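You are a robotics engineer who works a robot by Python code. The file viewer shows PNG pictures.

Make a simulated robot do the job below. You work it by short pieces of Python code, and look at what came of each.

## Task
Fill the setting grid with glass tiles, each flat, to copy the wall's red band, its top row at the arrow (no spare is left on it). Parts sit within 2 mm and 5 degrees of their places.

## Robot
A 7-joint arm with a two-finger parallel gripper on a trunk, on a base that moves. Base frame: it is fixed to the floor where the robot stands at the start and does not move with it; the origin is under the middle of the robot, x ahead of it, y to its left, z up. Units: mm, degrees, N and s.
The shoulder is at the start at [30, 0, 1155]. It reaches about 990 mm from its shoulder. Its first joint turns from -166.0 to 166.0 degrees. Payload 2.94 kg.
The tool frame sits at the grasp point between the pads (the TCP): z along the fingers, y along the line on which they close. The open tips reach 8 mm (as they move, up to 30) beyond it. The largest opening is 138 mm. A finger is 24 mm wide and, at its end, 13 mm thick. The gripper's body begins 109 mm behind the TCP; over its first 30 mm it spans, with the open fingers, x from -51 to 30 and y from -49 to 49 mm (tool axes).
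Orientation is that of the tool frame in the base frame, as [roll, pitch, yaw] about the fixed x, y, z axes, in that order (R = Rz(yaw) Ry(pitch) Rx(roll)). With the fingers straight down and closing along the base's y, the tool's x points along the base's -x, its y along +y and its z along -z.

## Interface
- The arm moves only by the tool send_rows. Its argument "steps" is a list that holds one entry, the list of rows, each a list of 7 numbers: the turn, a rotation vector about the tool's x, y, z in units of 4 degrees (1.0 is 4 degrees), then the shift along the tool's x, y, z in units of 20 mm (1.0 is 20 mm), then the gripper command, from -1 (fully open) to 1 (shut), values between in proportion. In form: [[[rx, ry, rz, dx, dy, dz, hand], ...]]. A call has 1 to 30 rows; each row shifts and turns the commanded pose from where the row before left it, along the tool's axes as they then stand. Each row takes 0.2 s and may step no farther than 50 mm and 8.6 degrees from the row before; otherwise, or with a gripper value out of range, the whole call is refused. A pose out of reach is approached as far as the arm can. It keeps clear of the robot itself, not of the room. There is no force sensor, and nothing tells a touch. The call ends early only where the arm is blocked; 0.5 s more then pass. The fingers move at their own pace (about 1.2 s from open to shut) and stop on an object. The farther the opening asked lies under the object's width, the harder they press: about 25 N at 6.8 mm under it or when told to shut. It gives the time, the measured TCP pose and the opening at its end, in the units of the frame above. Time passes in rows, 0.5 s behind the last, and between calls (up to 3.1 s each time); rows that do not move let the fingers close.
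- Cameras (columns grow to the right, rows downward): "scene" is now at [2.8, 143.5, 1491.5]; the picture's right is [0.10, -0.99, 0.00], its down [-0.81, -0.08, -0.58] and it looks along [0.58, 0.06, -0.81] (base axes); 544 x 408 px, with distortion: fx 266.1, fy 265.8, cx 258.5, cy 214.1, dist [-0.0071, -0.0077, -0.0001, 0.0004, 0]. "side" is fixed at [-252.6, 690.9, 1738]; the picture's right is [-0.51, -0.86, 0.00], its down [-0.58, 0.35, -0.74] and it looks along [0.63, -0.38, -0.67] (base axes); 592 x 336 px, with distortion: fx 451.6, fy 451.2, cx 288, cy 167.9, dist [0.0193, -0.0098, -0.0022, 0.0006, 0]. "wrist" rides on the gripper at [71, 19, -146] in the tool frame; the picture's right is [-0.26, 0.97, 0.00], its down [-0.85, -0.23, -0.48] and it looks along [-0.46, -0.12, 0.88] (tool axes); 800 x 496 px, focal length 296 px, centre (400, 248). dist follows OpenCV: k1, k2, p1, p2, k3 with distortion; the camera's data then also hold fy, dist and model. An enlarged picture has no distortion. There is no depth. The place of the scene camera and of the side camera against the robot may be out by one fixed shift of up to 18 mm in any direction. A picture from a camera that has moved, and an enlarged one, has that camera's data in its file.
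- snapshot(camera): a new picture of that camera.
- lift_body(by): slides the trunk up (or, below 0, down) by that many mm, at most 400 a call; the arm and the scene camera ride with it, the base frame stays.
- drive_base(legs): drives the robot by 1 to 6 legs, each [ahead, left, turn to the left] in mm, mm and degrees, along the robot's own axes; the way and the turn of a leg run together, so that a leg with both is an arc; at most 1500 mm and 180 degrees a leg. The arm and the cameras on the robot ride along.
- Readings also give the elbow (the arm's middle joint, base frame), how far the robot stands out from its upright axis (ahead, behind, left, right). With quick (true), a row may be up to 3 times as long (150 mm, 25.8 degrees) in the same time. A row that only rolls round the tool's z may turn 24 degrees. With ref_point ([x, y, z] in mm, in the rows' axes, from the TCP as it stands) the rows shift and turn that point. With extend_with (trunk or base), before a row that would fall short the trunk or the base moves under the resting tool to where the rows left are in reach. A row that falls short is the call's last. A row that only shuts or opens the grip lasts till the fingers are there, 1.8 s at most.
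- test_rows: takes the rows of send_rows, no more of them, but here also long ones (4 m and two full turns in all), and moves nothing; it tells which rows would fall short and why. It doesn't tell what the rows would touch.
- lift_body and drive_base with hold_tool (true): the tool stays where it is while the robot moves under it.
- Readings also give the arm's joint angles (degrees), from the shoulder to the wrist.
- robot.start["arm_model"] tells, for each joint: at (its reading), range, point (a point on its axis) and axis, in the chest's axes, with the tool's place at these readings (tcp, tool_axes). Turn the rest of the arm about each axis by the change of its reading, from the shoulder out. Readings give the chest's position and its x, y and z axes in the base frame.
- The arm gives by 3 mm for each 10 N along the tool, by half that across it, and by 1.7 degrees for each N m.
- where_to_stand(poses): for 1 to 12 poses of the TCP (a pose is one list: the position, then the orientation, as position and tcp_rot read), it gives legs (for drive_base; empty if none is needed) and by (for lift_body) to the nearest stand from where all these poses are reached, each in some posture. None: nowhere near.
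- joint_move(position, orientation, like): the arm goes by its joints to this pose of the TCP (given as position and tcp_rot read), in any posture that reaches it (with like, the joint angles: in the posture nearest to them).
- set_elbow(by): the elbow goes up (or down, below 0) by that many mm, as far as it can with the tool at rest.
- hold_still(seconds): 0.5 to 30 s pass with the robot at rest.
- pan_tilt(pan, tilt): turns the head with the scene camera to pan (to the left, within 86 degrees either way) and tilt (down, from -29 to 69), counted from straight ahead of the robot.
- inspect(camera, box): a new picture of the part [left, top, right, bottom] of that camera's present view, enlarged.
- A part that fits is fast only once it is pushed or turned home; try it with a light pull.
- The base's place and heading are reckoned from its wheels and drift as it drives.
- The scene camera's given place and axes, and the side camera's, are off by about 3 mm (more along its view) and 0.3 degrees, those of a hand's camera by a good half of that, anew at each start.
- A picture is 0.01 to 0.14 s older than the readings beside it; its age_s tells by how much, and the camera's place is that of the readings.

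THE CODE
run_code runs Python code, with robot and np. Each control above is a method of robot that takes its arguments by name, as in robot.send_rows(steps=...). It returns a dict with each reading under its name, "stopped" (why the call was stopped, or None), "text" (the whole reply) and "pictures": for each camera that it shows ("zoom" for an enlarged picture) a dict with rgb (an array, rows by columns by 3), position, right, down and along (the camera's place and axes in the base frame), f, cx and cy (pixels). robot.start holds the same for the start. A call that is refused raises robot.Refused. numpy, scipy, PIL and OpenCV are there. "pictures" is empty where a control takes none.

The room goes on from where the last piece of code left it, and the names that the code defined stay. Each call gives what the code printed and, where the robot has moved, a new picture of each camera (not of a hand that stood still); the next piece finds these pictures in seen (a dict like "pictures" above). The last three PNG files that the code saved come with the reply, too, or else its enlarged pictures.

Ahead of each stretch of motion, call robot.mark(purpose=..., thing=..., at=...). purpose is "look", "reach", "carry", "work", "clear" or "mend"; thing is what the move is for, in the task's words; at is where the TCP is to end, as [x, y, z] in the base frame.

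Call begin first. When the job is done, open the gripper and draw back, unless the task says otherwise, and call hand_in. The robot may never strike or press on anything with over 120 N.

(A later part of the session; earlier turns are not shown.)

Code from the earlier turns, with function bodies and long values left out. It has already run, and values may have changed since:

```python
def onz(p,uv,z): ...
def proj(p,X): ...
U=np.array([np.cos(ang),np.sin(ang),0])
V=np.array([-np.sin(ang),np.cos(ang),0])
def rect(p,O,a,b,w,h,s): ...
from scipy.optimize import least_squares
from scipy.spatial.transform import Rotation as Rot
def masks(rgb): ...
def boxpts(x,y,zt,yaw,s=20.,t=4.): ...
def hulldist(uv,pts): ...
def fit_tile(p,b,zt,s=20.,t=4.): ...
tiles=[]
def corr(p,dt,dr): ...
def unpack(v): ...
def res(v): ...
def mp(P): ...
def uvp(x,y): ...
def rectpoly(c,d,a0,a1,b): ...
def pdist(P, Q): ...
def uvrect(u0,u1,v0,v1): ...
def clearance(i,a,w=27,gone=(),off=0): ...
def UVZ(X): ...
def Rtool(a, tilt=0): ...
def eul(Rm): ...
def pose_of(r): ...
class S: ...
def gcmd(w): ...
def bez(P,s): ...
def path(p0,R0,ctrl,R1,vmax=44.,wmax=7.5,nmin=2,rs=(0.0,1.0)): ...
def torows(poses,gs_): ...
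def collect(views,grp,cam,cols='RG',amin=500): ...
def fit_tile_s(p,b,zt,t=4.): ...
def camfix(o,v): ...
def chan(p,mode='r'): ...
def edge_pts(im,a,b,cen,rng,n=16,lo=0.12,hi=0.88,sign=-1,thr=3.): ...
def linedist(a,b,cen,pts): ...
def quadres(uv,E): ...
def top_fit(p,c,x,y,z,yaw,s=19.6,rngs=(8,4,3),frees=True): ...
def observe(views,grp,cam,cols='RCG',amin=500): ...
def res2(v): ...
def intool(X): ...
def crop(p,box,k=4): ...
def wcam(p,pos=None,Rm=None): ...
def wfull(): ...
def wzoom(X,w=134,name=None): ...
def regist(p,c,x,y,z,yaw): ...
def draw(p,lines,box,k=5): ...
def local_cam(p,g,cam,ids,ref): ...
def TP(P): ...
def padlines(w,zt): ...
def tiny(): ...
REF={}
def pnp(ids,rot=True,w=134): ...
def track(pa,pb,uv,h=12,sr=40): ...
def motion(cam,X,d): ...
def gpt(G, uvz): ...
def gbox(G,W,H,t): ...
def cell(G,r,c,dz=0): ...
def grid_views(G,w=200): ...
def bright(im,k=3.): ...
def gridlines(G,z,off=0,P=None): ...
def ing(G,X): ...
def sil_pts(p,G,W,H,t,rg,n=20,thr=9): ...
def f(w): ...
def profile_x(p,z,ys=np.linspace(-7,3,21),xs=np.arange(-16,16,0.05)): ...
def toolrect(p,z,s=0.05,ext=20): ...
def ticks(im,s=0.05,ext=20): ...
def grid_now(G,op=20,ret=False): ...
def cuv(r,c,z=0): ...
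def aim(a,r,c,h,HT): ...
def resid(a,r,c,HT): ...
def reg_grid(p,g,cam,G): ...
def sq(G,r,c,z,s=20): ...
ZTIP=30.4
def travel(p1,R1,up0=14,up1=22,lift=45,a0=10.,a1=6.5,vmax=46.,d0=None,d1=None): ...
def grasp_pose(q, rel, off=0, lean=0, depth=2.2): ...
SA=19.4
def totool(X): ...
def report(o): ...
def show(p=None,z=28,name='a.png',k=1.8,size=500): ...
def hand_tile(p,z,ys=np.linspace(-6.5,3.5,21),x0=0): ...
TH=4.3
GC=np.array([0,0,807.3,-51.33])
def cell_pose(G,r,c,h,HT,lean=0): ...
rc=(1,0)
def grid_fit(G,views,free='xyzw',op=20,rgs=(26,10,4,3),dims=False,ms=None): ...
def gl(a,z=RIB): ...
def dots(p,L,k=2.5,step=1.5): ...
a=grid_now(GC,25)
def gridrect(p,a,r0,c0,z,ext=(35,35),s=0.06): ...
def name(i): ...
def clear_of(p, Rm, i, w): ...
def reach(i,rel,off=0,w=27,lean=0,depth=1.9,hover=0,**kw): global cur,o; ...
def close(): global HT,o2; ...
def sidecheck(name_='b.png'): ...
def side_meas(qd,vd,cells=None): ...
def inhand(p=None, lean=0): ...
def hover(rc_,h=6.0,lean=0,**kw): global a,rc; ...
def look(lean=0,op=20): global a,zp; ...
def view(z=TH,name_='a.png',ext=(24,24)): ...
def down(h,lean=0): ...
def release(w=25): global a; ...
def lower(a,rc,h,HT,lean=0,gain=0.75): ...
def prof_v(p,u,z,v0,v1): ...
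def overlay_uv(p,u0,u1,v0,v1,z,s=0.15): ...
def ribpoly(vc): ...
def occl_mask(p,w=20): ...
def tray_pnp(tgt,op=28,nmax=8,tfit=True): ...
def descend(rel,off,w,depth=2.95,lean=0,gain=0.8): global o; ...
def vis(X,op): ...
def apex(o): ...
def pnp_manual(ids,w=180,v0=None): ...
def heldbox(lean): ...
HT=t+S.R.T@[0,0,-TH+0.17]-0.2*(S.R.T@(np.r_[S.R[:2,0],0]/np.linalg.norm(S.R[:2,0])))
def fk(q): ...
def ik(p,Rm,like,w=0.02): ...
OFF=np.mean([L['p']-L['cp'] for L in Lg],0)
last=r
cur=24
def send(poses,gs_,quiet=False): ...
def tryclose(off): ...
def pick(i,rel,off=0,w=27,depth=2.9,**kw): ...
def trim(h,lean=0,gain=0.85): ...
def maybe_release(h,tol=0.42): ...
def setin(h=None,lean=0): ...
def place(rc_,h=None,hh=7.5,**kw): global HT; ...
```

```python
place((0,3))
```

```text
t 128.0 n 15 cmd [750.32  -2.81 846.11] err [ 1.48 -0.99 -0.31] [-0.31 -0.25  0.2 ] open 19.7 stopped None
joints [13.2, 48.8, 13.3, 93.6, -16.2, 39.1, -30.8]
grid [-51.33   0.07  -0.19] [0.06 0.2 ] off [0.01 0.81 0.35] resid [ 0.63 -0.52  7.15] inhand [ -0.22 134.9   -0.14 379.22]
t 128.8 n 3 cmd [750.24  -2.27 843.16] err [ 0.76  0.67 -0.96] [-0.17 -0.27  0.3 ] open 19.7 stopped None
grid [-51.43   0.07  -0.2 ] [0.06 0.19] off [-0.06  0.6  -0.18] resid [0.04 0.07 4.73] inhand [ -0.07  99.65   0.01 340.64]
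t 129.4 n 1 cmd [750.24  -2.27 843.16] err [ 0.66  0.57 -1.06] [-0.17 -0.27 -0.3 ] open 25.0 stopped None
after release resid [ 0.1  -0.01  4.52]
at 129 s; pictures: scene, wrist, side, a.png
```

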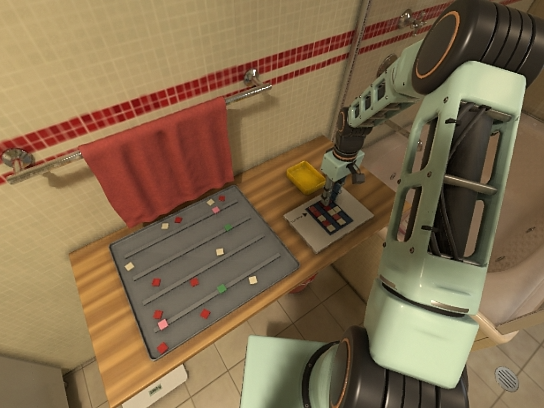

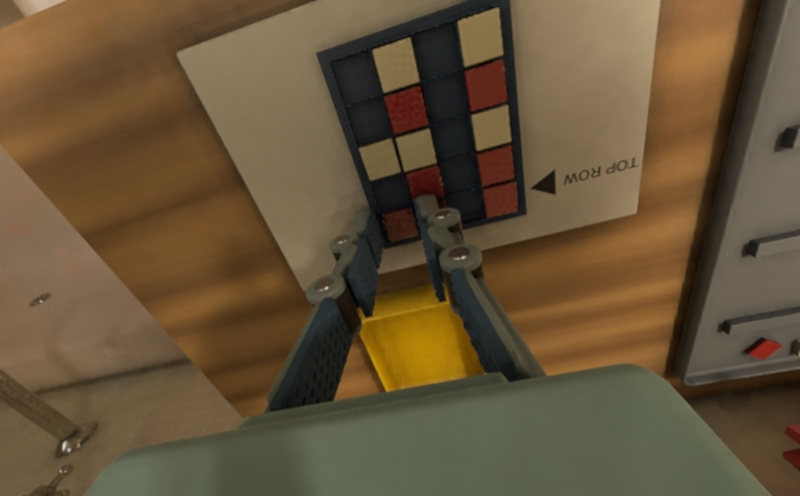

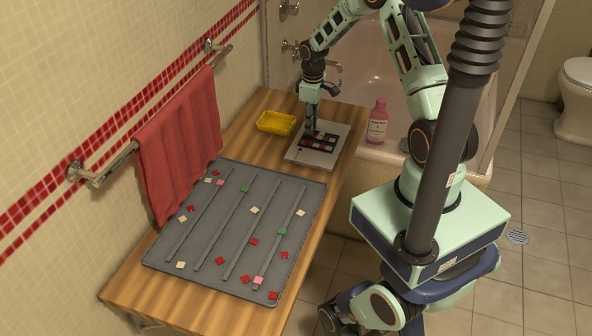

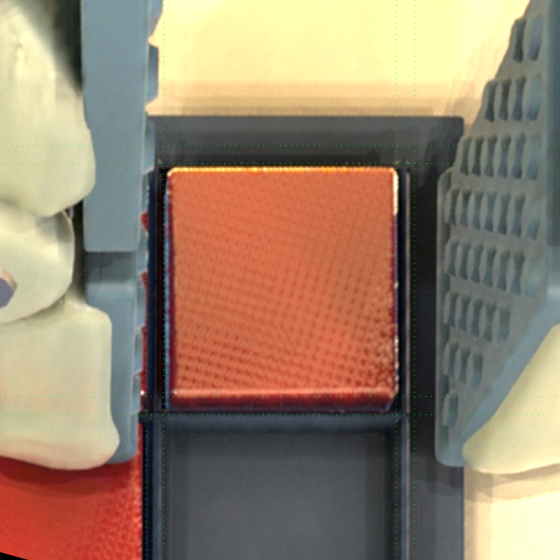

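```python
for i,rel,off in ((26,-19,7),(23,30,1.3),(0,13,0),(1,49,-8),(3,-7,6)):
    p1,R1=grasp_pose(REF[i],rel,off,0,2.7);P=travel(p1,R1);q=np.array(last['joint angles']);Q=[]
    for p_,R_ in P:
        lk=q.copy();lk[2]=0.7*lk[2]+0.3*9;q=ik(p_+OFF,R_,lk,0.03);Q.append(q)
    Q=np.array(Q);print(i,'end',Q[-1].round(0),'min j6',Q[:,5].min().round(1),'max j4',Q[:,3].max().round(0),'j5',Q[:,4].min().round(0))
```

```text
26 end [-34.  33.   2. 140.  -8.   7.  24.] min j6 7.5 max j4 141.0 j5 -15.0
23 end [-57.  34.   6. 136. -19.  11.  12.] min j6 11.2 max j4 138.0 j5 -19.0
0 end [-75.  37.   7. 125. -14.  18.  41.] min j6 17.8 max j4 137.0 j5 -15.0
1 end [-62.  42.  12. 114. -19.  26.   1.] min j6 25.7 max j4 127.0 j5 -19.0
3 end [-51.  39.   6. 121. -11.  20.  34.] min j6 20.4 max j4 125.0 j5 -15.0
at 129 s; pictures: none, as the robot has not moved
```

```python
pick(26,-19,off=7.5,w=26,depth=2.55,lift=55)
```

```text
clear [(np.float64(4.7), 'rib0'), (np.float64(9.7), 'rimF')] V 488.4
t 132.7 n 15 cmd [457.18 211.52 825.55] err [ 0.12 -0.12 -1.45] [-0.03  0.09 -0.02] open 25.0 stopped None
joints [-34.3, 32.6, 2.6, 140.2, -11.6, 7.4, 27.4]
refs [27, 23, 3] rms 0.03 sz 0.51 cam err [-1.17 -0.88 -0.5  -0.1   0.02  0.01] | map in tool [-9.05  0.67 27.3 ] seen in tool [-9.02  0.82 27.3 ] yaw off -0.4 [16, 15, 0, 16]
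t 133.5 n 1 cmd [457.18 211.52 825.55] err [ 0.12 -0.02 -1.25] [-0.   -0.   -0.02] open 19.5 stopped None
HT [-8.98  0.1  31.73] top z before/after 27.3 27.56
at 134 s; pictures: scene, wrist, side, a.png
```

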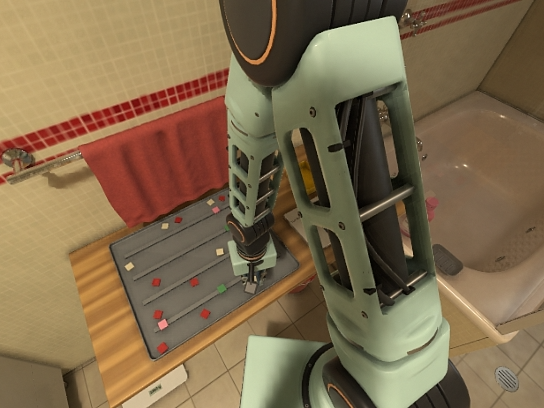

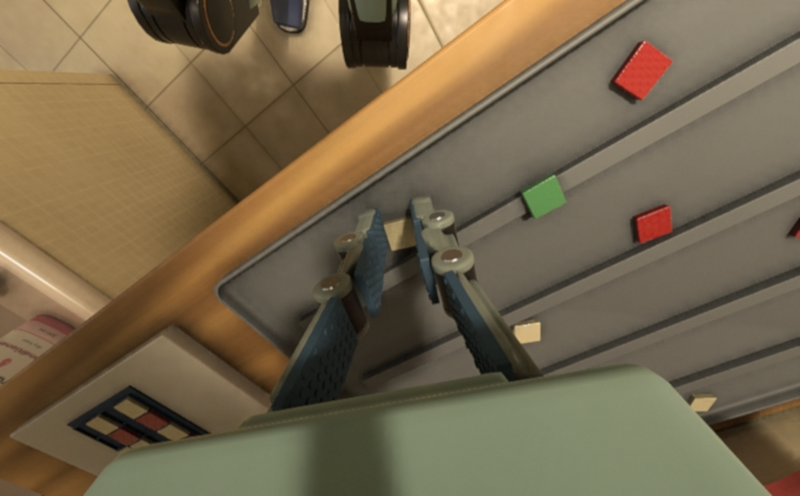

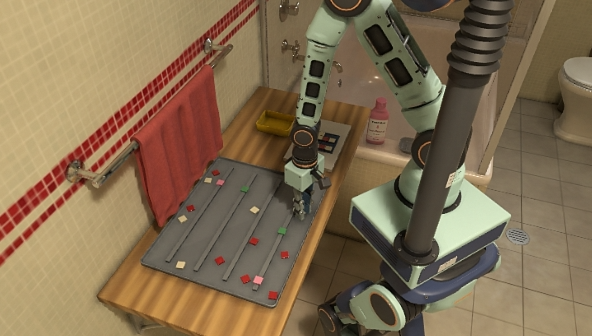

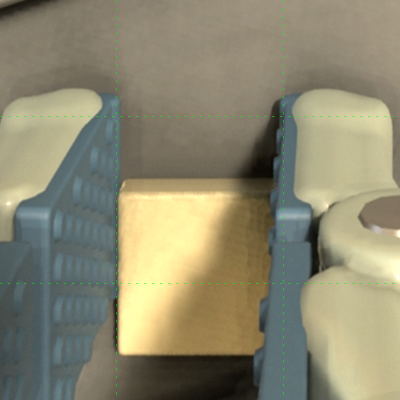

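```python
GC[:2]+=[0.2,0.4]
place((4,3),lift=55)
```

```text
t 136.9 n 15 cmd [679.61 -59.43 846.48] err [-0.91 -1.57  0.22] [-0.  -0.  -0.1] open 19.5 stopped None
joints [21.9, 42.4, 13.3, 107.6, -17.1, 31.9, -36.2]
grid [-51.05   0.05  -0.08] [0.04 0.13] off [ 0.5   1.13 -0.47] resid [ 0.56 -1.1   7.97] inhand [ -0.12 215.27   0.   304.44]
t 137.7 n 3 cmd [679.97 -58.62 842.54] err [-0.07 -0.68 -0.34] [-0.   -0.   -0.21] open 19.5 stopped None
grid [-50.94   0.03  -0.05] [0.04 0.11] off [ 0.18  0.31 -0.5 ] resid [-0.29  0.5   4.06] inhand [ -0.07 160.67   0.05 304.08]
NOT released
at 138 s; pictures: scene, wrist, side, a.png
```

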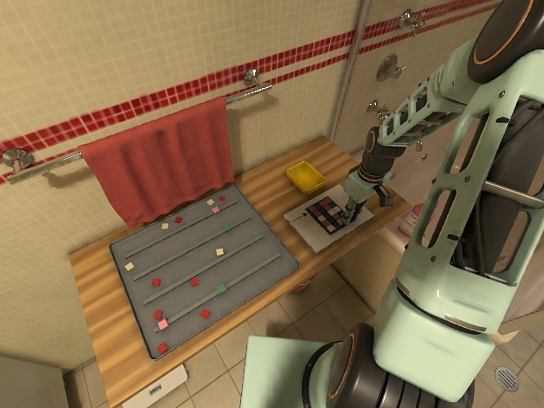

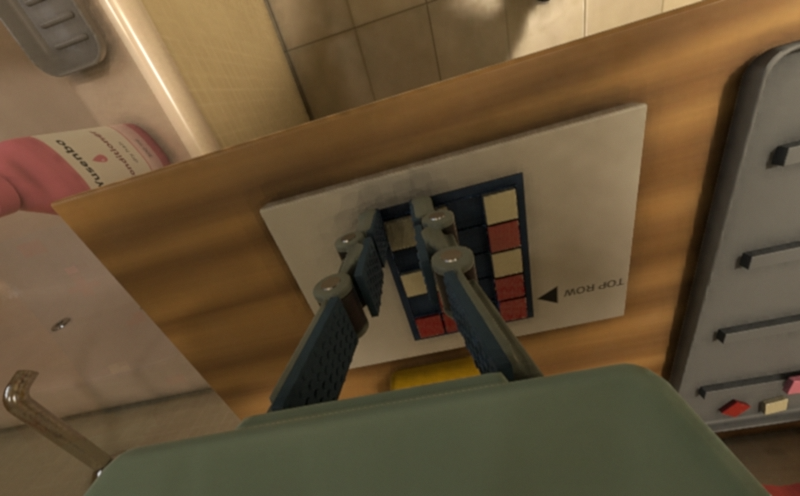

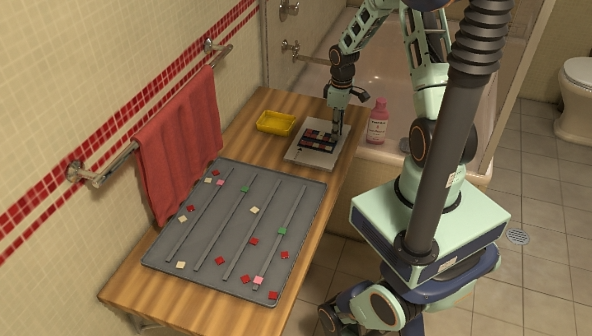

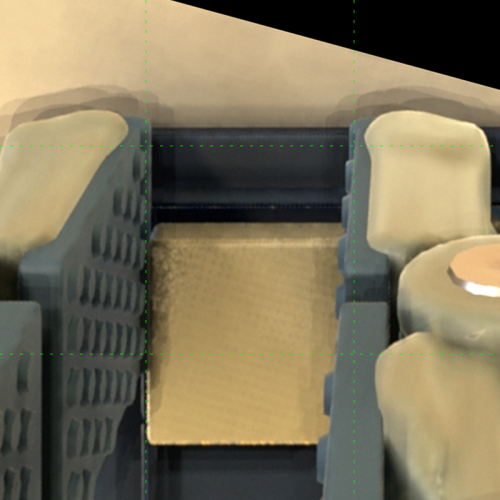

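```python
trim(4.2);maybe_release(4.0,0.36)
```

```text
t 138.0 n 1 cmd [679.79 -59.08 842.66] err [ 0.11 -0.32 -0.36] [-0.   -0.   -0.21] open 19.5 stopped None
grid [-50.95   0.04  -0.05] [0.04 0.13] off [ 0.02 -0.12 -0.44] resid [-0.27  0.47  4.12] inhand [ -0.07 174.63   0.05 328.21]
NOT released
at 138 s; pictures: scene, wrist, side, a.png
```

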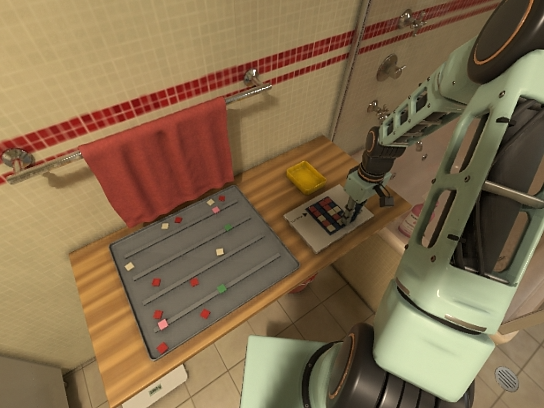

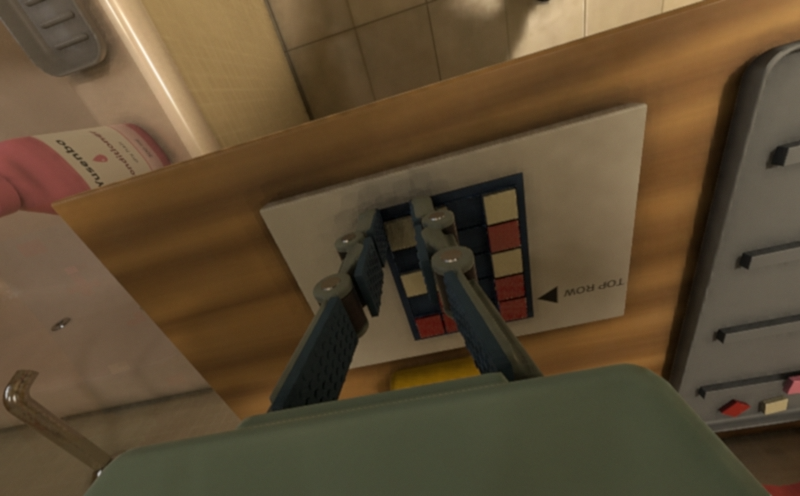

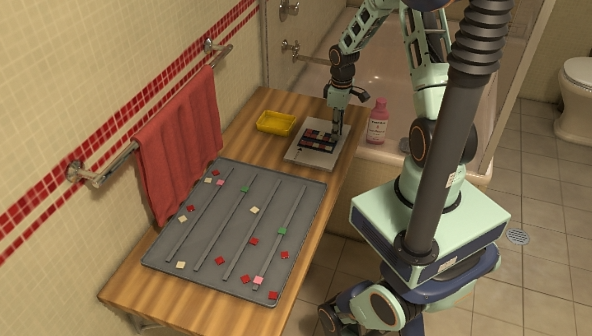

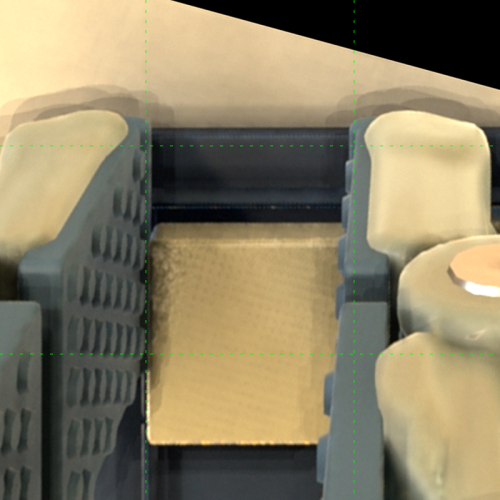

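```python
r=robot.hold_still(seconds=0.5);print(r['time'],r['position']);look();tiny()
```

```text
138.5 [680.0, -59.4, 842.4]
grid [-50.95   0.04  -0.06] [0.04 0.11] off [-0.11 -0.11 -0.59] resid [-0.19  0.56  4.27] inhand [ -0.07 185.4    0.05 343.29]
at 139 s; pictures: scene, wrist, side, z.png
```

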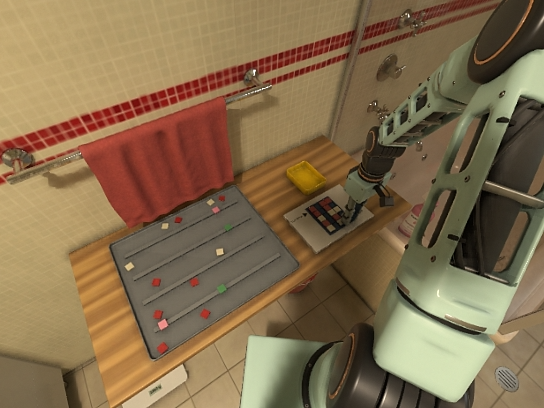

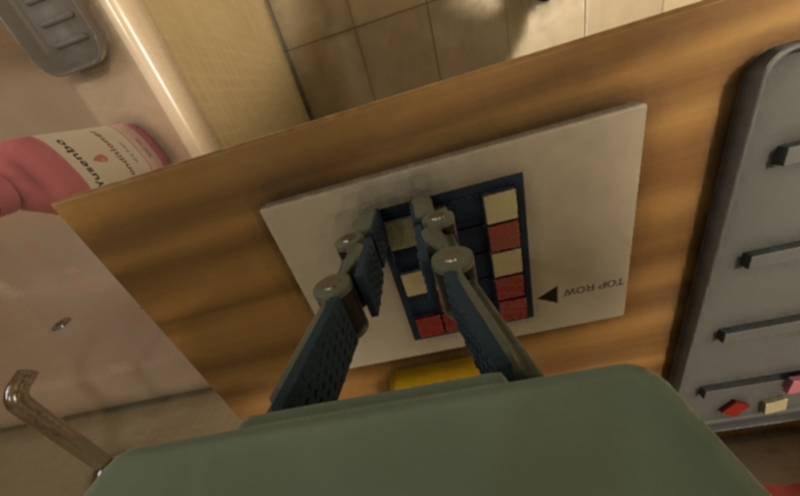

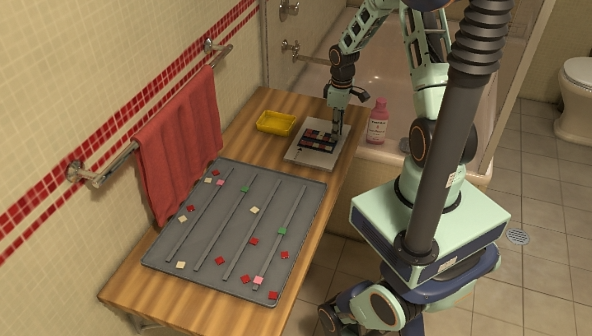

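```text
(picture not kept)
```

```python
def ease(h,corr_=0.0):
    e=resid(a,*rc,HT);p0=S.p-corr_*(e[0]*U+e[1]*V)+[0,0,0.6*(h-e[2])];robot.mark(purpose='carry',thing=name(cur),at=p0.tolist())
    send([(p0+[0,0,1.9],S.R),(p0+[0,0,1.2],S.R),(p0,S.R)],S.g);look()
ease(4.1,0.15);maybe_release(4.0,0.36)
```

```text
t 139.5 n 3 cmd [679.75 -59.16 842.56] err [ 0.25 -0.64 -0.66] [-0.   -0.   -0.21] open 19.5 stopped None
grid [-50.93   0.04  -0.06] [0.04 0.13] off [-0.13  0.28 -0.12] resid [0.16 0.25 3.7 ] inhand [ -0.07 175.36   0.05 336.87]
t 140.3 n 1 cmd [679.75 -59.16 842.56] err [ 0.15 -0.54 -0.26] [-0.   -0.   -0.21] open 25.3 stopped None
after release resid [-0.01  0.29  4.1 ]
at 140 s; pictures: scene, wrist, side, a.png
```

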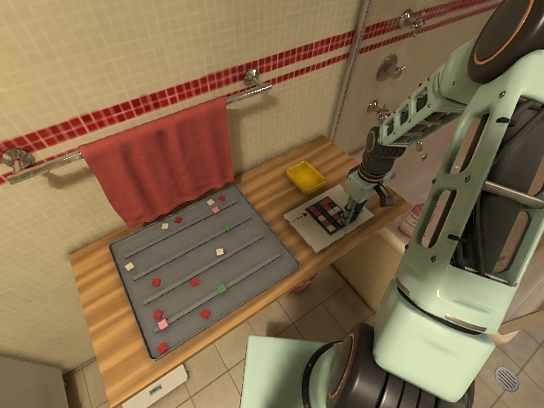

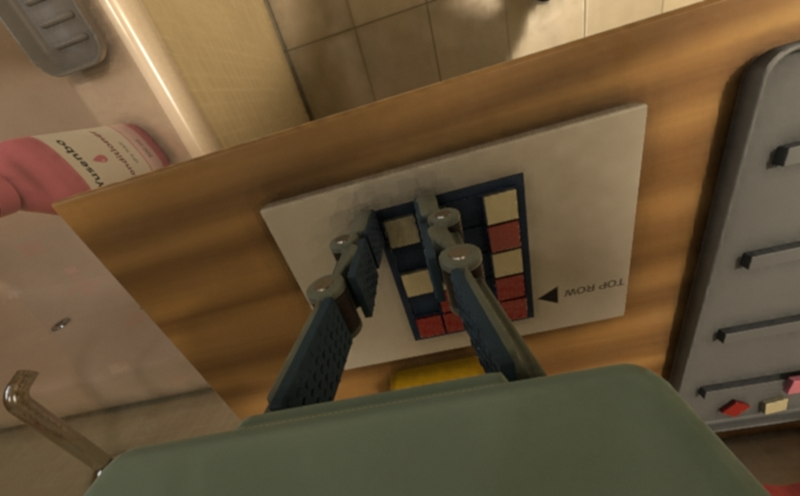

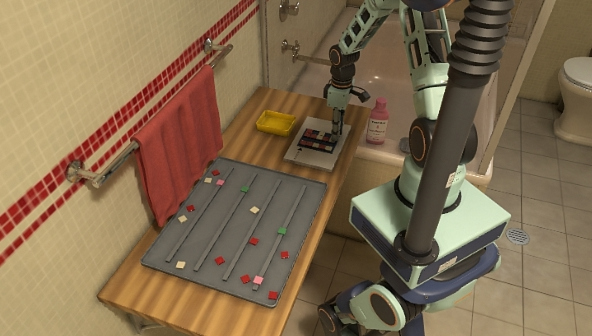

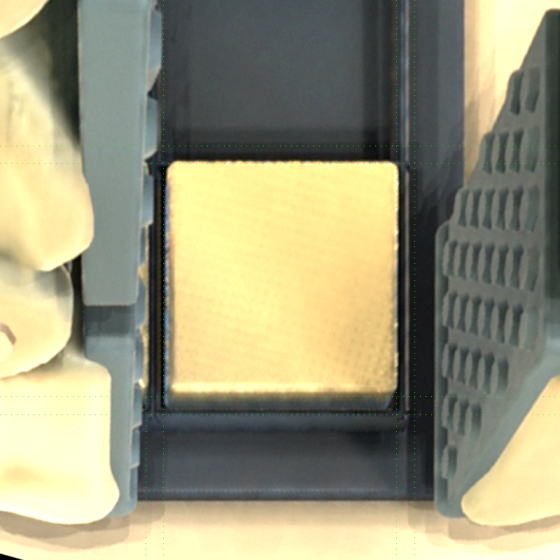

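```python
pick(16,-22,off=-8.5,w=26,depth=2.7);qd,vd=sidecheck();print(side_meas(qd,vd))
```

```text
clear [(np.float64(4.6), 'rib1'), (np.float64(21.8), 'rib2')] V 629.9
t 143.8 n 16 cmd [549.61 322.23 825.4 ] err [ 1.39  0.47 -0.2 ] [-0.25  0.13 -0.07] open 25.3 stopped None
joints [-35.7, 42.2, 6.6, 113.3, -10.7, 25.3, 32.9]
refs [10, 13] rms 0.06 sz 0.75 cam err [-0.19 -0.45 -0.54 -0.18  0.05  0.03] | map in tool [ 7.88  0.8  27.09] seen in tool [ 8.03 -0.07 27.09] yaw off 0.2 [14, 16, 16, 16]
t 144.6 n 1 cmd [549.61 322.23 825.4 ] err [ 0.89  0.27 -0.1 ] [-0.22  0.04 -0.07] open 19.3 stopped None
HT [ 7.72  0.1  31.49] top z before/after 27.09 27.28
{(0, 0): array([ 0.53,  0.31, -1.49, 19.65]), (1, 0): array([ 1.  , -0.05,  0.19, 19.53]), (1, 2): array([ 0.44, -0.06,  0.11, 19.52]), (2, 0): array([ 0.76, -0.02,  0.15, 19.44]), (0, 2): array([ 0.82,  0.16, -0.2 , 19.57]), (2, 2): array([ 0.88,  0.36, -0.13, 19.39]), (4, 0): array([ 0.62,  0.36,  0.25, 19.51]), (4, 2): array([ 0.99,  0.48,  0.08, 19.49]), (3, 0): array([ 0.75,  0.2 ,  0.24, 19.57]), (3, 2): array([ 0.92,  0.33,  0.24, 19.53]), (2, 3): array([ 0.88, -0.02,  0.7 , 19.36]), (0, 3): array([ 0.7 ,  0.12,  0.64, 19.36]), (4, 3): array([ 0.81,  0.34,  0.16, 19.4 ])}
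at 145 s; pictures: scene, wrist, side, a.png, b.png
```

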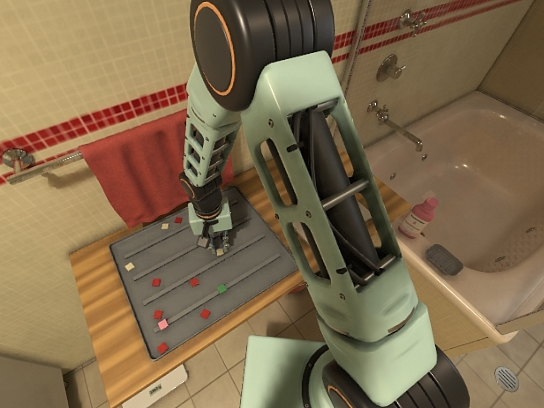

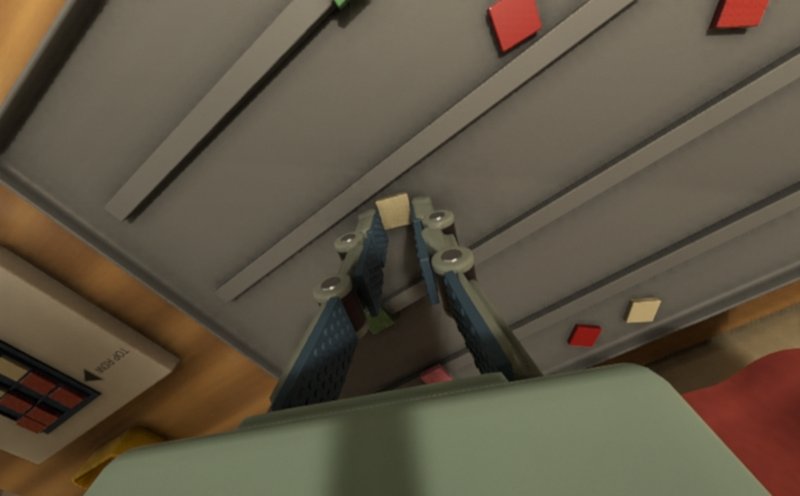

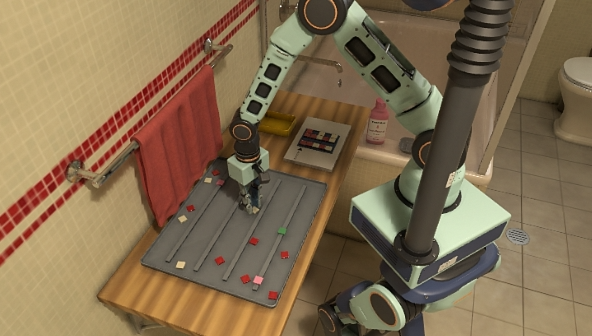

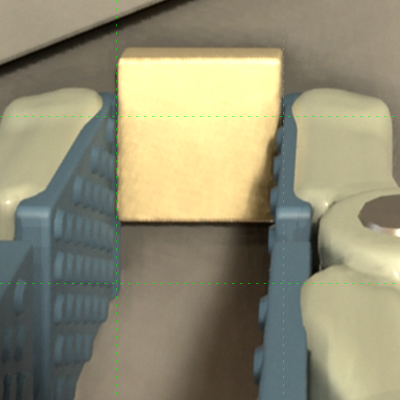

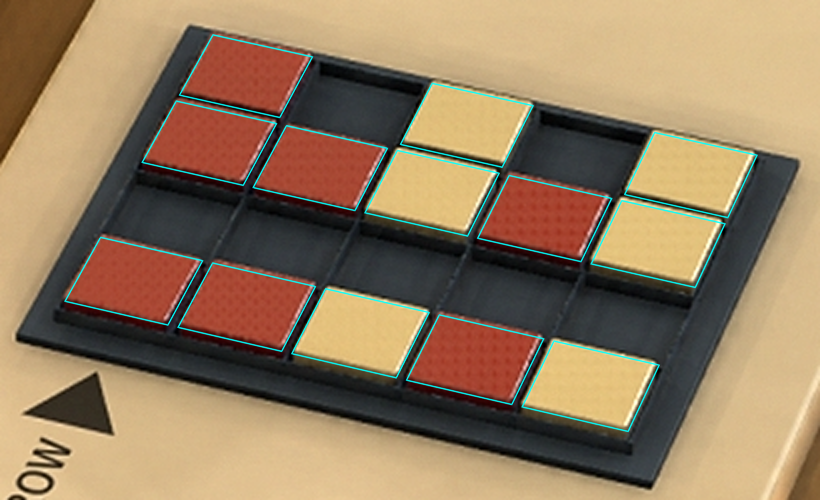

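```python
def pnp_manual(ids,w=180,v0=None,fixed=None):
    c=wfull()['position'];v=np.zeros(6) if v0 is None else v0.copy();Z={i:wzoom(REF[i][:3],w) for i in ids}
    for it in range(3):
        ob=[];Rm=Rot.from_rotvec(np.radians(v[3:6])).inv();F=lambda X:c+Rm.apply(np.array(X)-c-v[:3])
        for i in ids:
            q=REF[i];p=Z[i];X=F(q[:3]);t=top_fit(p,tiles[i]['c'],X[0],X[1],X[2],q[3]-v[5],SA-0.1,rngs=(12,6,4) if it==0 else (6,4),frees=False)
            if t and sorted(t['n'])[1]>3: ob.append((i,p,q,np.r_[t['v'][:2],X[2]],t))
        def f(v):
            r=[(onz(corr(p,v[:3],v[3:6]),proj(p,w_),q[2])[0,:2]-q[:2])/0.15 for i,p,q,w_,t in ob]
            return np.concatenate(r+[v[3:5]/0.15,v[5:6]/0.25,v[:2]/1.5,v[2:3]/0.6])
        r=least_squares(f,v,loss='soft_l1');v=r.x
    for k,(i,p,q,w_,t) in enumerate(ob): print(i,t['n'],t['rms'].round(2),(r.fun[2*k:2*k+2]*0.15).round(2))
    Rm=Rot.from_rotvec(np.radians(v[3:6])).inv();print(v.round(2),np.sqrt(np.diag(np.linalg.inv(r.jac.T@r.jac)))[:3].round(2))
    return v,(lambda X:c+Rm.apply(np.array(X)-c-v[:3]))
v_,F_=pnp_manual((3,10,13,2,21));t=totool(F_(REF[16][:3]));print(t)
HT=np.array([t[0],0.1,t[2]+TH]);print(inhand()[0]);tiny()
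```

```text
3 [10, 1, 16, 16] 0.34 [-0.03 -0.06]
10 [16, 16, 16, 16] 0.54 [ 0.01 -0.  ]
13 [16, 16, 16, 16] 0.53 [0.04 0.  ]
21 [13, 4, 6, 16] 0.22 [-0.01  0.06]
[-0.55  0.22 -0.34 -0.2   0.13 -0.14] [0.58 0.35 0.33]
[ 7.43286309  0.22762979 27.20058379]
[ -0.51 115.72  -0.27 300.83]
at 145 s; pictures: z.png
```

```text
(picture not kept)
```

```python
HT[0]-=0.3
place((2,1))
```

```text
t 148.0 n 15 cmd [698.75  11.18 846.25] err [ 2.65  0.82 -1.15] [-0.06  0.08  0.  ] open 19.3 stopped None
joints [13.8, 43.8, 14.4, 105.1, -18.2, 33.5, -26.8]
grid [-51.08   0.07  -0.03] [0.04 0.12] off [-0.75 -0.07  0.49] resid [0.42 0.63 7.01] inhand [ -0.16 284.81  -0.07 403.92]
t 148.8 n 3 cmd [698.11  11.09 843.27] err [ 0.09 -0.09  0.73] [-0.06  0.08 -0.09] open 19.3 stopped None
grid [-50.95   0.08  -0.02] [0.04 0.11] off [-0.14 -0.    0.02] resid [-0.23 -0.35  4.5 ] inhand [ -0.06 259.65   0.03 342.23]
t 149.3 n 1 cmd [698.11  11.09 843.27] err [-0.21 -0.09  0.63] [-0.06  0.08 -0.09] open 24.9 stopped None
after release resid [-0.38 -0.55  4.39]
at 149 s; pictures: scene, wrist, side, a.png
```

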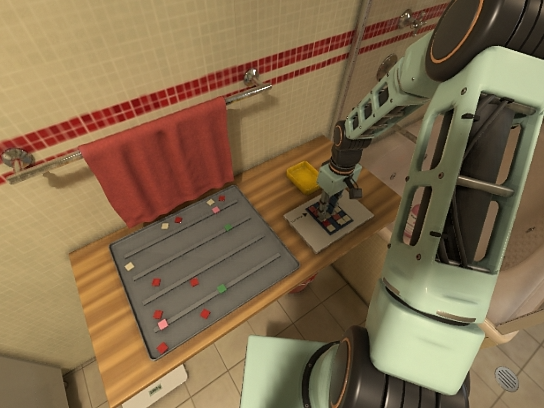

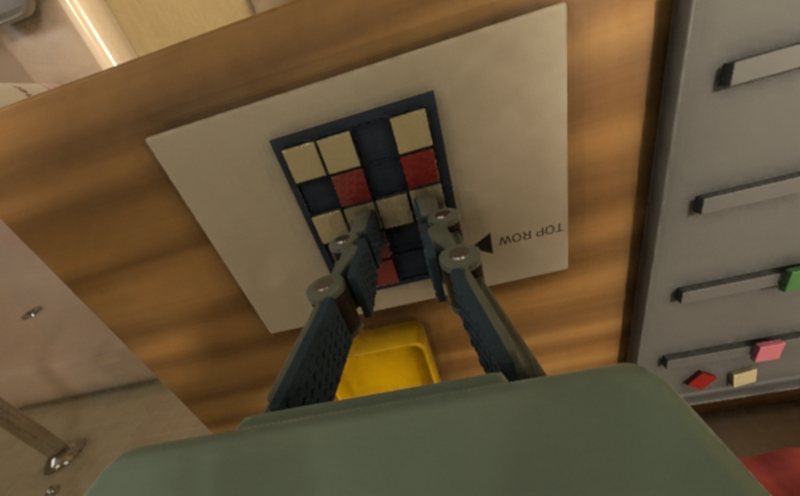

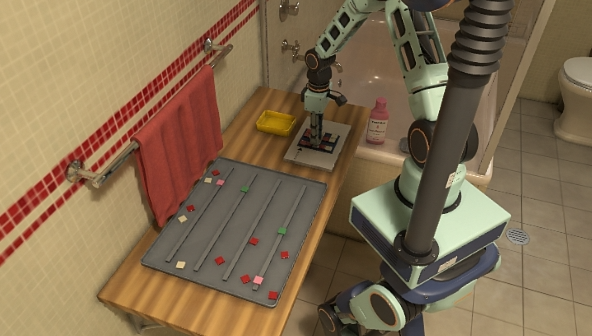

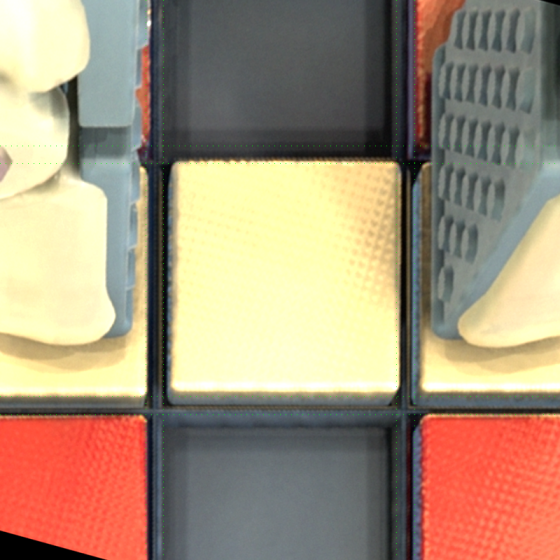

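```python
pick(11,-78,off=4.5,w=25,depth=2.8,up1=28);qd,vd=sidecheck();print(side_meas(qd,vd,[(2,1),(2,0),(2,2)]))
```

```text
clear [(np.float64(3.4), 'rib3'), (np.float64(5.5), 'rimL')] V 722.0
t 154.0 n 21 cmd [467.67 569.7  825.3 ] err [0.13 0.7  0.1 ] [-0.3   0.11  0.2 ] open 24.9 stopped None
joints [-67.9, 57.7, -4.8, 77.2, 5.7, 45.7, 99.9]
refs [2, 1, 3, 5, 23] rms 0.12 sz 0.53 cam err [ 0.32 -0.01 -0.69 -0.28  0.06  0.18] | map in tool [-3.78  0.34 27.17] seen in tool [-3.73  0.38 27.17] yaw off -0.4 [16, 0, 16, 15]
t 154.7 n 1 cmd [467.67 569.7  825.3 ] err [ 0.13  0.7  -0.1 ] [-0.3   0.11  0.2 ] open 19.6 stopped None
HT [-3.64  0.1  31.48] top z before/after 27.17 27.18
{(2, 1): array([ 1.09,  0.42, -0.17, 19.42]), (2, 0): array([ 0.76, -0.02,  0.09, 19.45]), (2, 2): array([ 0.9 ,  0.33, -0.03, 19.31])}
at 155 s; pictures: scene, wrist, side, a.png, b.png
```

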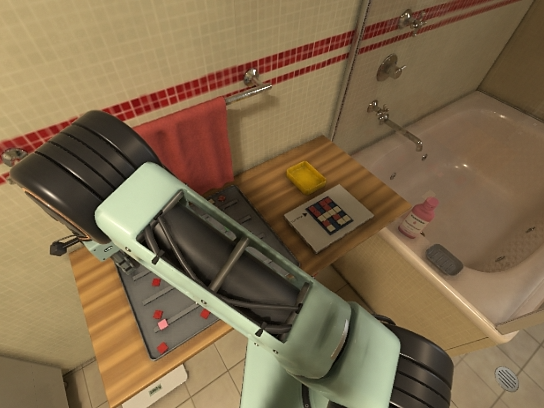

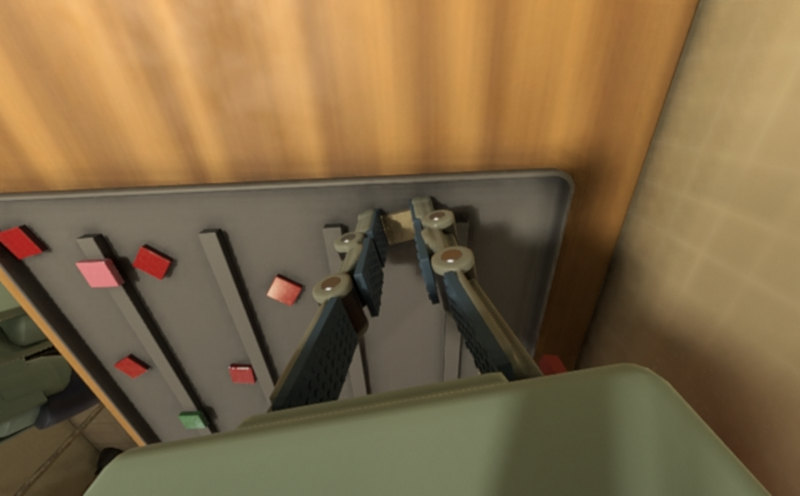

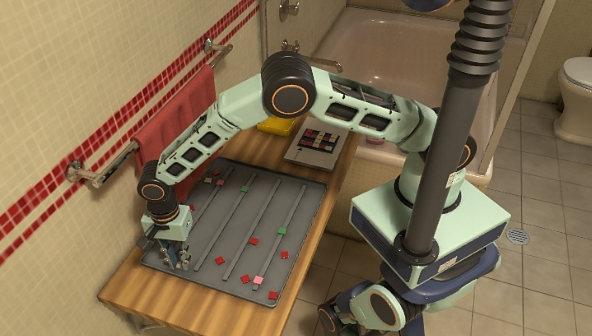

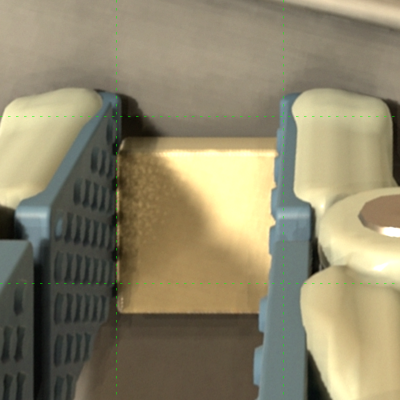

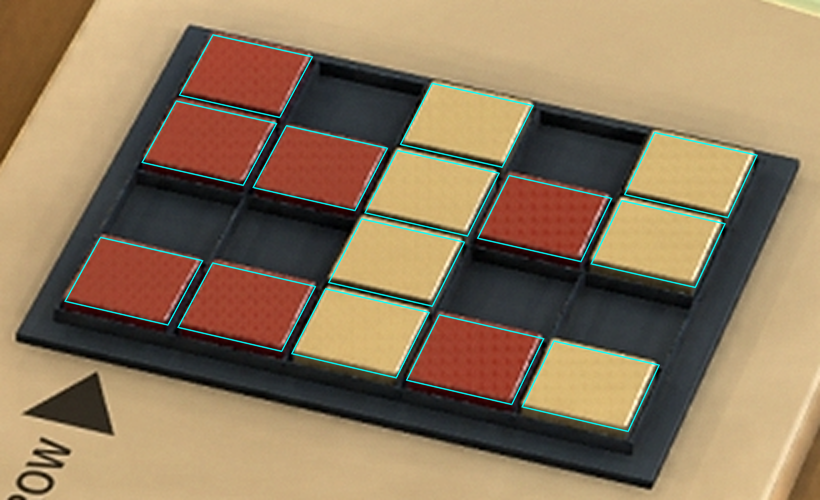

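```python
def setin(h=None,lean=0):
    h=5.25-(HT[2]-ZTIP) if h is None else h
    down(h,lean);maybe_release(h,0.38)
place((4,1),up0=18)
```

```text
t 159.2 n 21 cmd [656.81 -22.54 846.23] err [ 1.69 -0.36 -0.83] [-0.23 -0.19 -0.4 ] open 19.6 stopped None
joints [17.9, 39.8, 13.3, 113.7, -18.4, 28.2, -30.0]
grid [-50.99   0.02  -0.06] [0.04 0.12] off [-0.39 -0.3  -0.54] resid [0.01 0.49 8.04] inhand [ -0.35 289.04  -0.24 309.53]
t 160.0 n 3 cmd [656.36 -22.9  842.49] err [ 1.24  0.4  -0.99] [-0.17 -0.27  0.14] open 19.6 stopped None
grid [-51.34  -0.    -0.05] [0.04 0.13] off [ 0.22  0.32 -0.9 ] resid [ 0.1  -0.74  4.66] inhand [ -0.16 247.95  -0.04 294.21]
NOT released
at 160 s; pictures: scene, wrist, side, a.png
```

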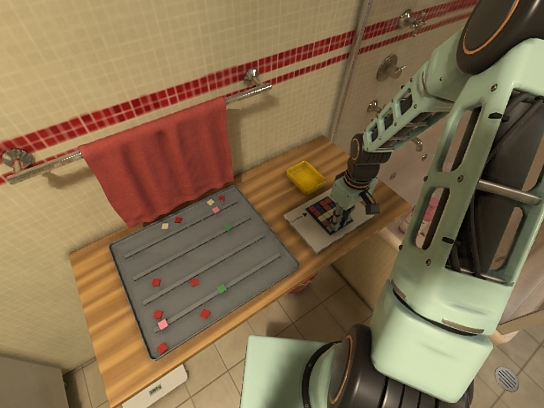

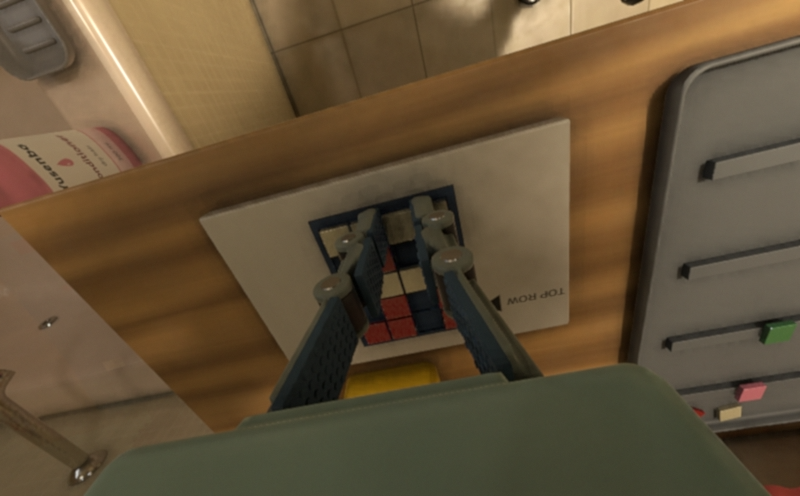

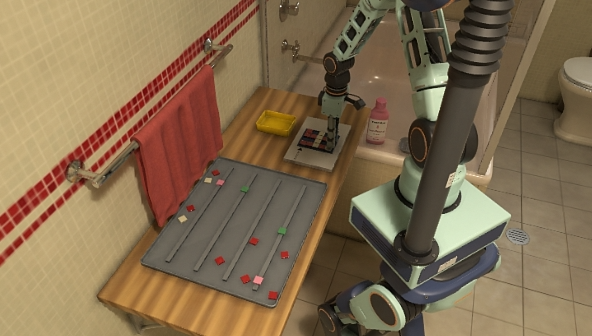

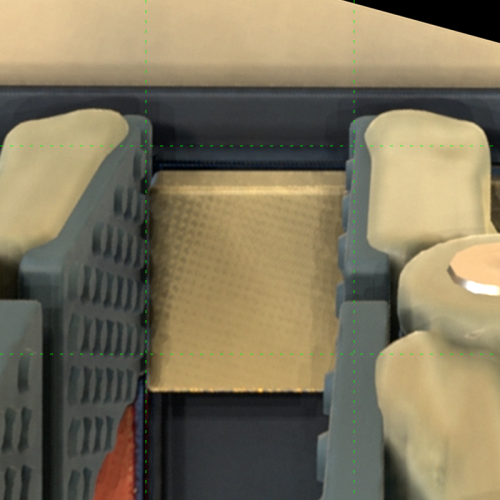

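```python
HT[0]-=0.08
_lower=lower
def lower(a,rc,h,HT,lean=0,gain=0.55):
    return [(p+0.12*V,R_) for p,R_ in _lower(a,rc,h,HT,lean,gain)]
ease(4.2,0.9);maybe_release(4.2,0.38)
```

```text
t 160.7 n 3 cmd [656.77 -22.45 842.22] err [ 0.23  0.15 -0.32] [-0.17 -0.27  0.14] open 19.6 stopped None
grid [-51.34  -0.01  -0.04] [0.03 0.12] off [ 0.58 -0.48 -1.16] resid [-0.84  0.17  4.65] inhand [ -0.06 238.03   0.01 309.59]
NOT released
at 161 s; pictures: scene, wrist, side, a.png
```

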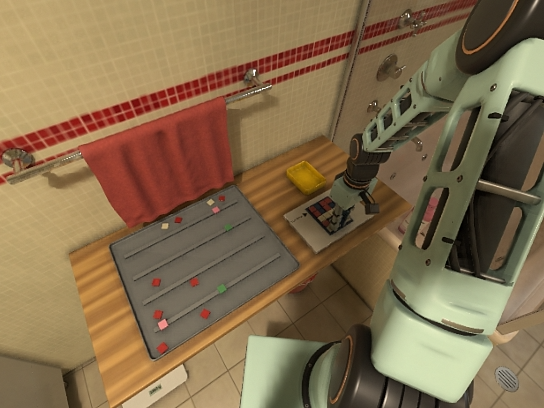

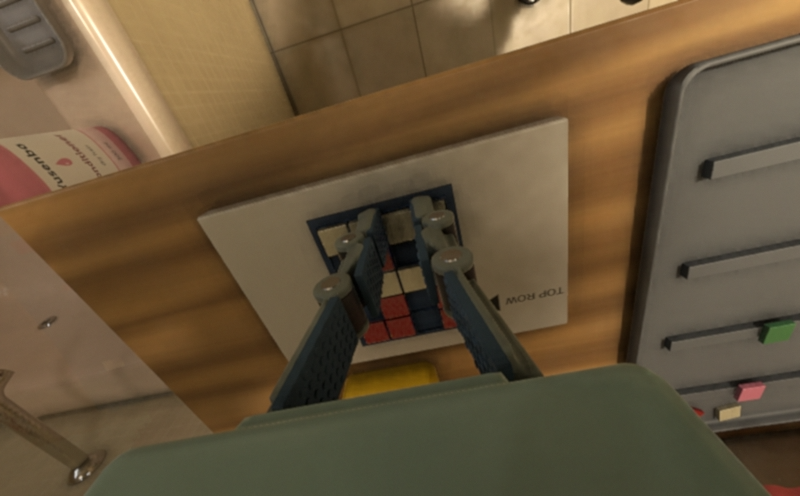

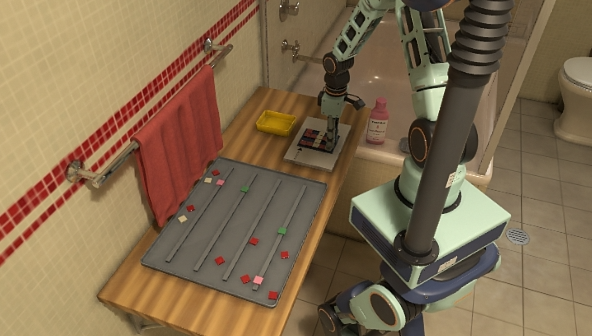

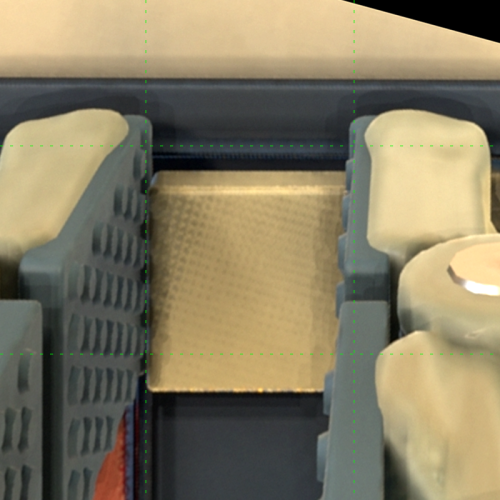

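```python
ease(4.3,0.75);maybe_release(4.2,0.4)
```

```text
t 161.6 n 3 cmd [657.07 -23.02 842.01] err [ 1.03 -0.58 -0.01] [-0.17 -0.27  0.14] open 19.6 stopped None
grid [-51.34   0.05  -0.1 ] [0.04 0.16] off [-0.57  0.08 -1.15] resid [0.95 0.58 4.43] inhand [ -0.06 234.97   0.01 323.23]
NOT released
at 162 s; pictures: scene, wrist, side, a.png
```

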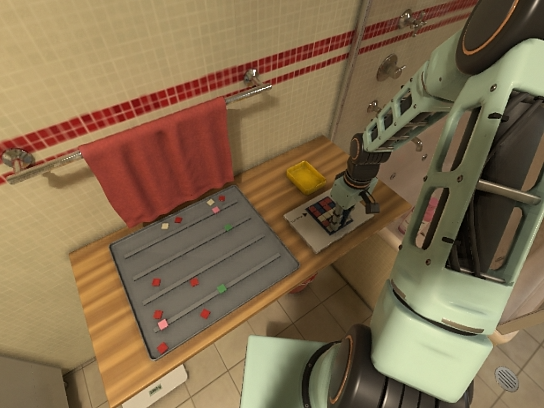

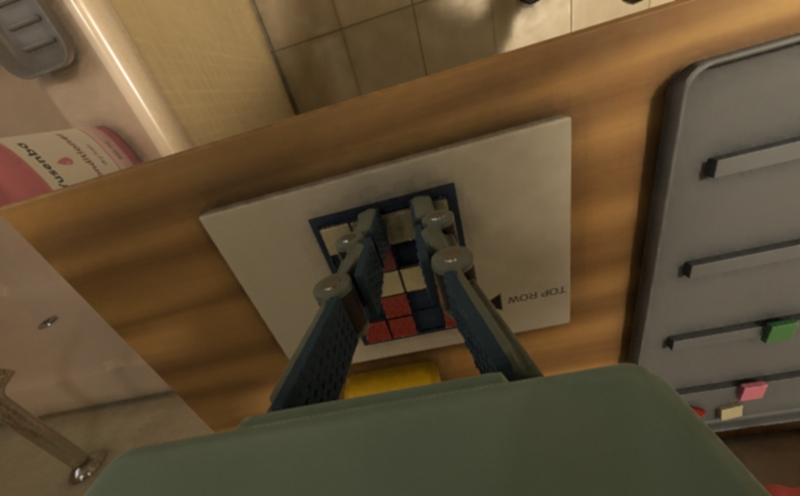

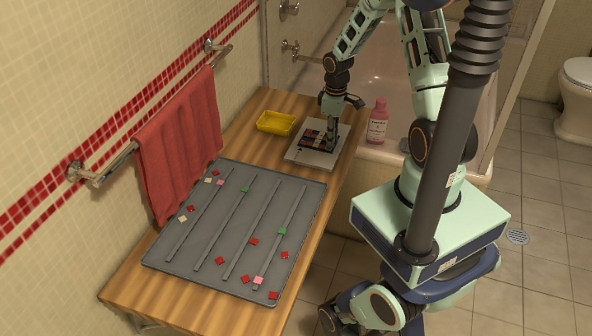

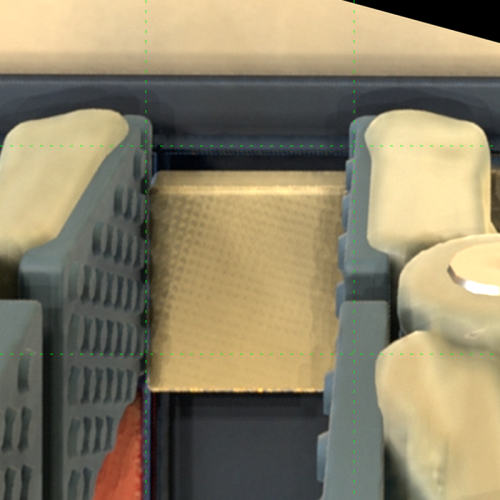

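```python
p1=S.p-0.68*U-0.4*V;robot.mark(purpose='carry',thing=name(cur),at=p1.tolist())
send([(p1,S.R),(p1,S.R)],S.g);look();maybe_release(4.2,0.42)
```

```text
t 162.1 n 2 cmd [656.33 -22.74 842.01] err [ 1.27 -0.86 -0.01] [-0.11 -0.34  0.14] open 19.6 stopped None
grid [-51.33  -0.02  -0.03] [0.04 0.14] off [-0.59  0.26 -1.63] resid [0.42 0.08 4.91] inhand [ -0.06 227.77   0.01 308.57]
t 162.9 n 1 cmd [656.33 -22.74 842.01] err [ 0.57 -0.06  1.49] [-0.16 -0.13  0.14] open 24.9 stopped None
after release resid [0.34 0.05 4.66]
at 163 s; pictures: scene, wrist, side, a.png
```

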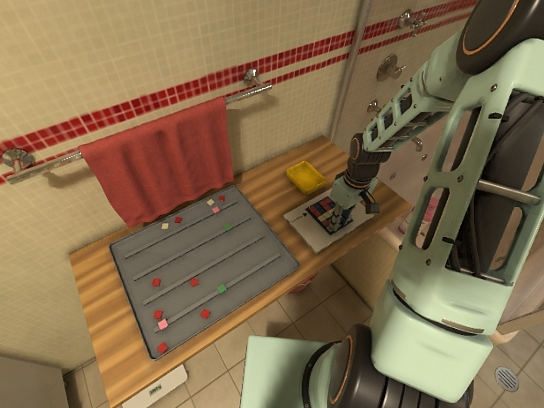

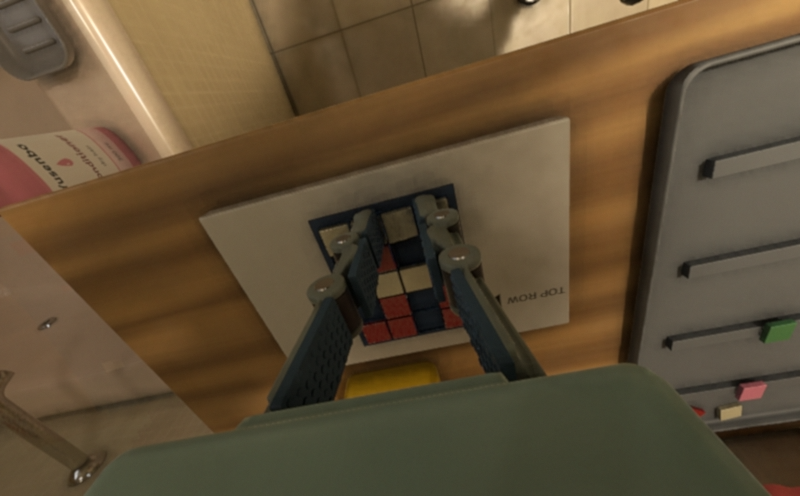

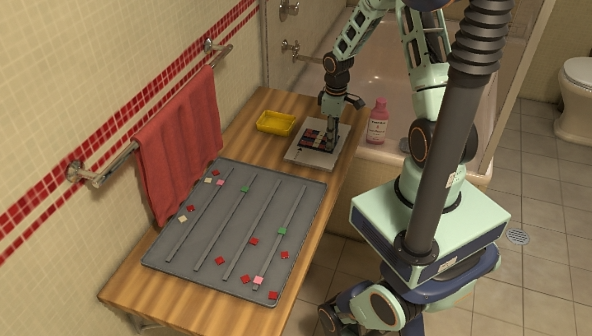

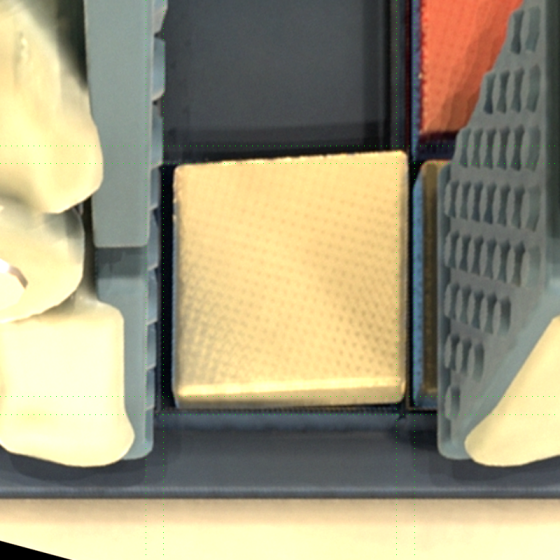

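```python
robot.mark(purpose='mend',thing=name(cur),at=S.p.tolist())
send([(S.p,S.R)],gcmd(17.5));a=grid_now(GC,20);print(resid(a,*rc,HT).round(2));view()
```

```text
t 163.5 n 1 cmd [656.33 -22.74 842.01] err [0.47 0.04 1.09] [-0.08 -0.06  0.04] open 18.0 stopped None
[0.35 0.07 3.93]
at 164 s; pictures: scene, wrist, side, a.png
```

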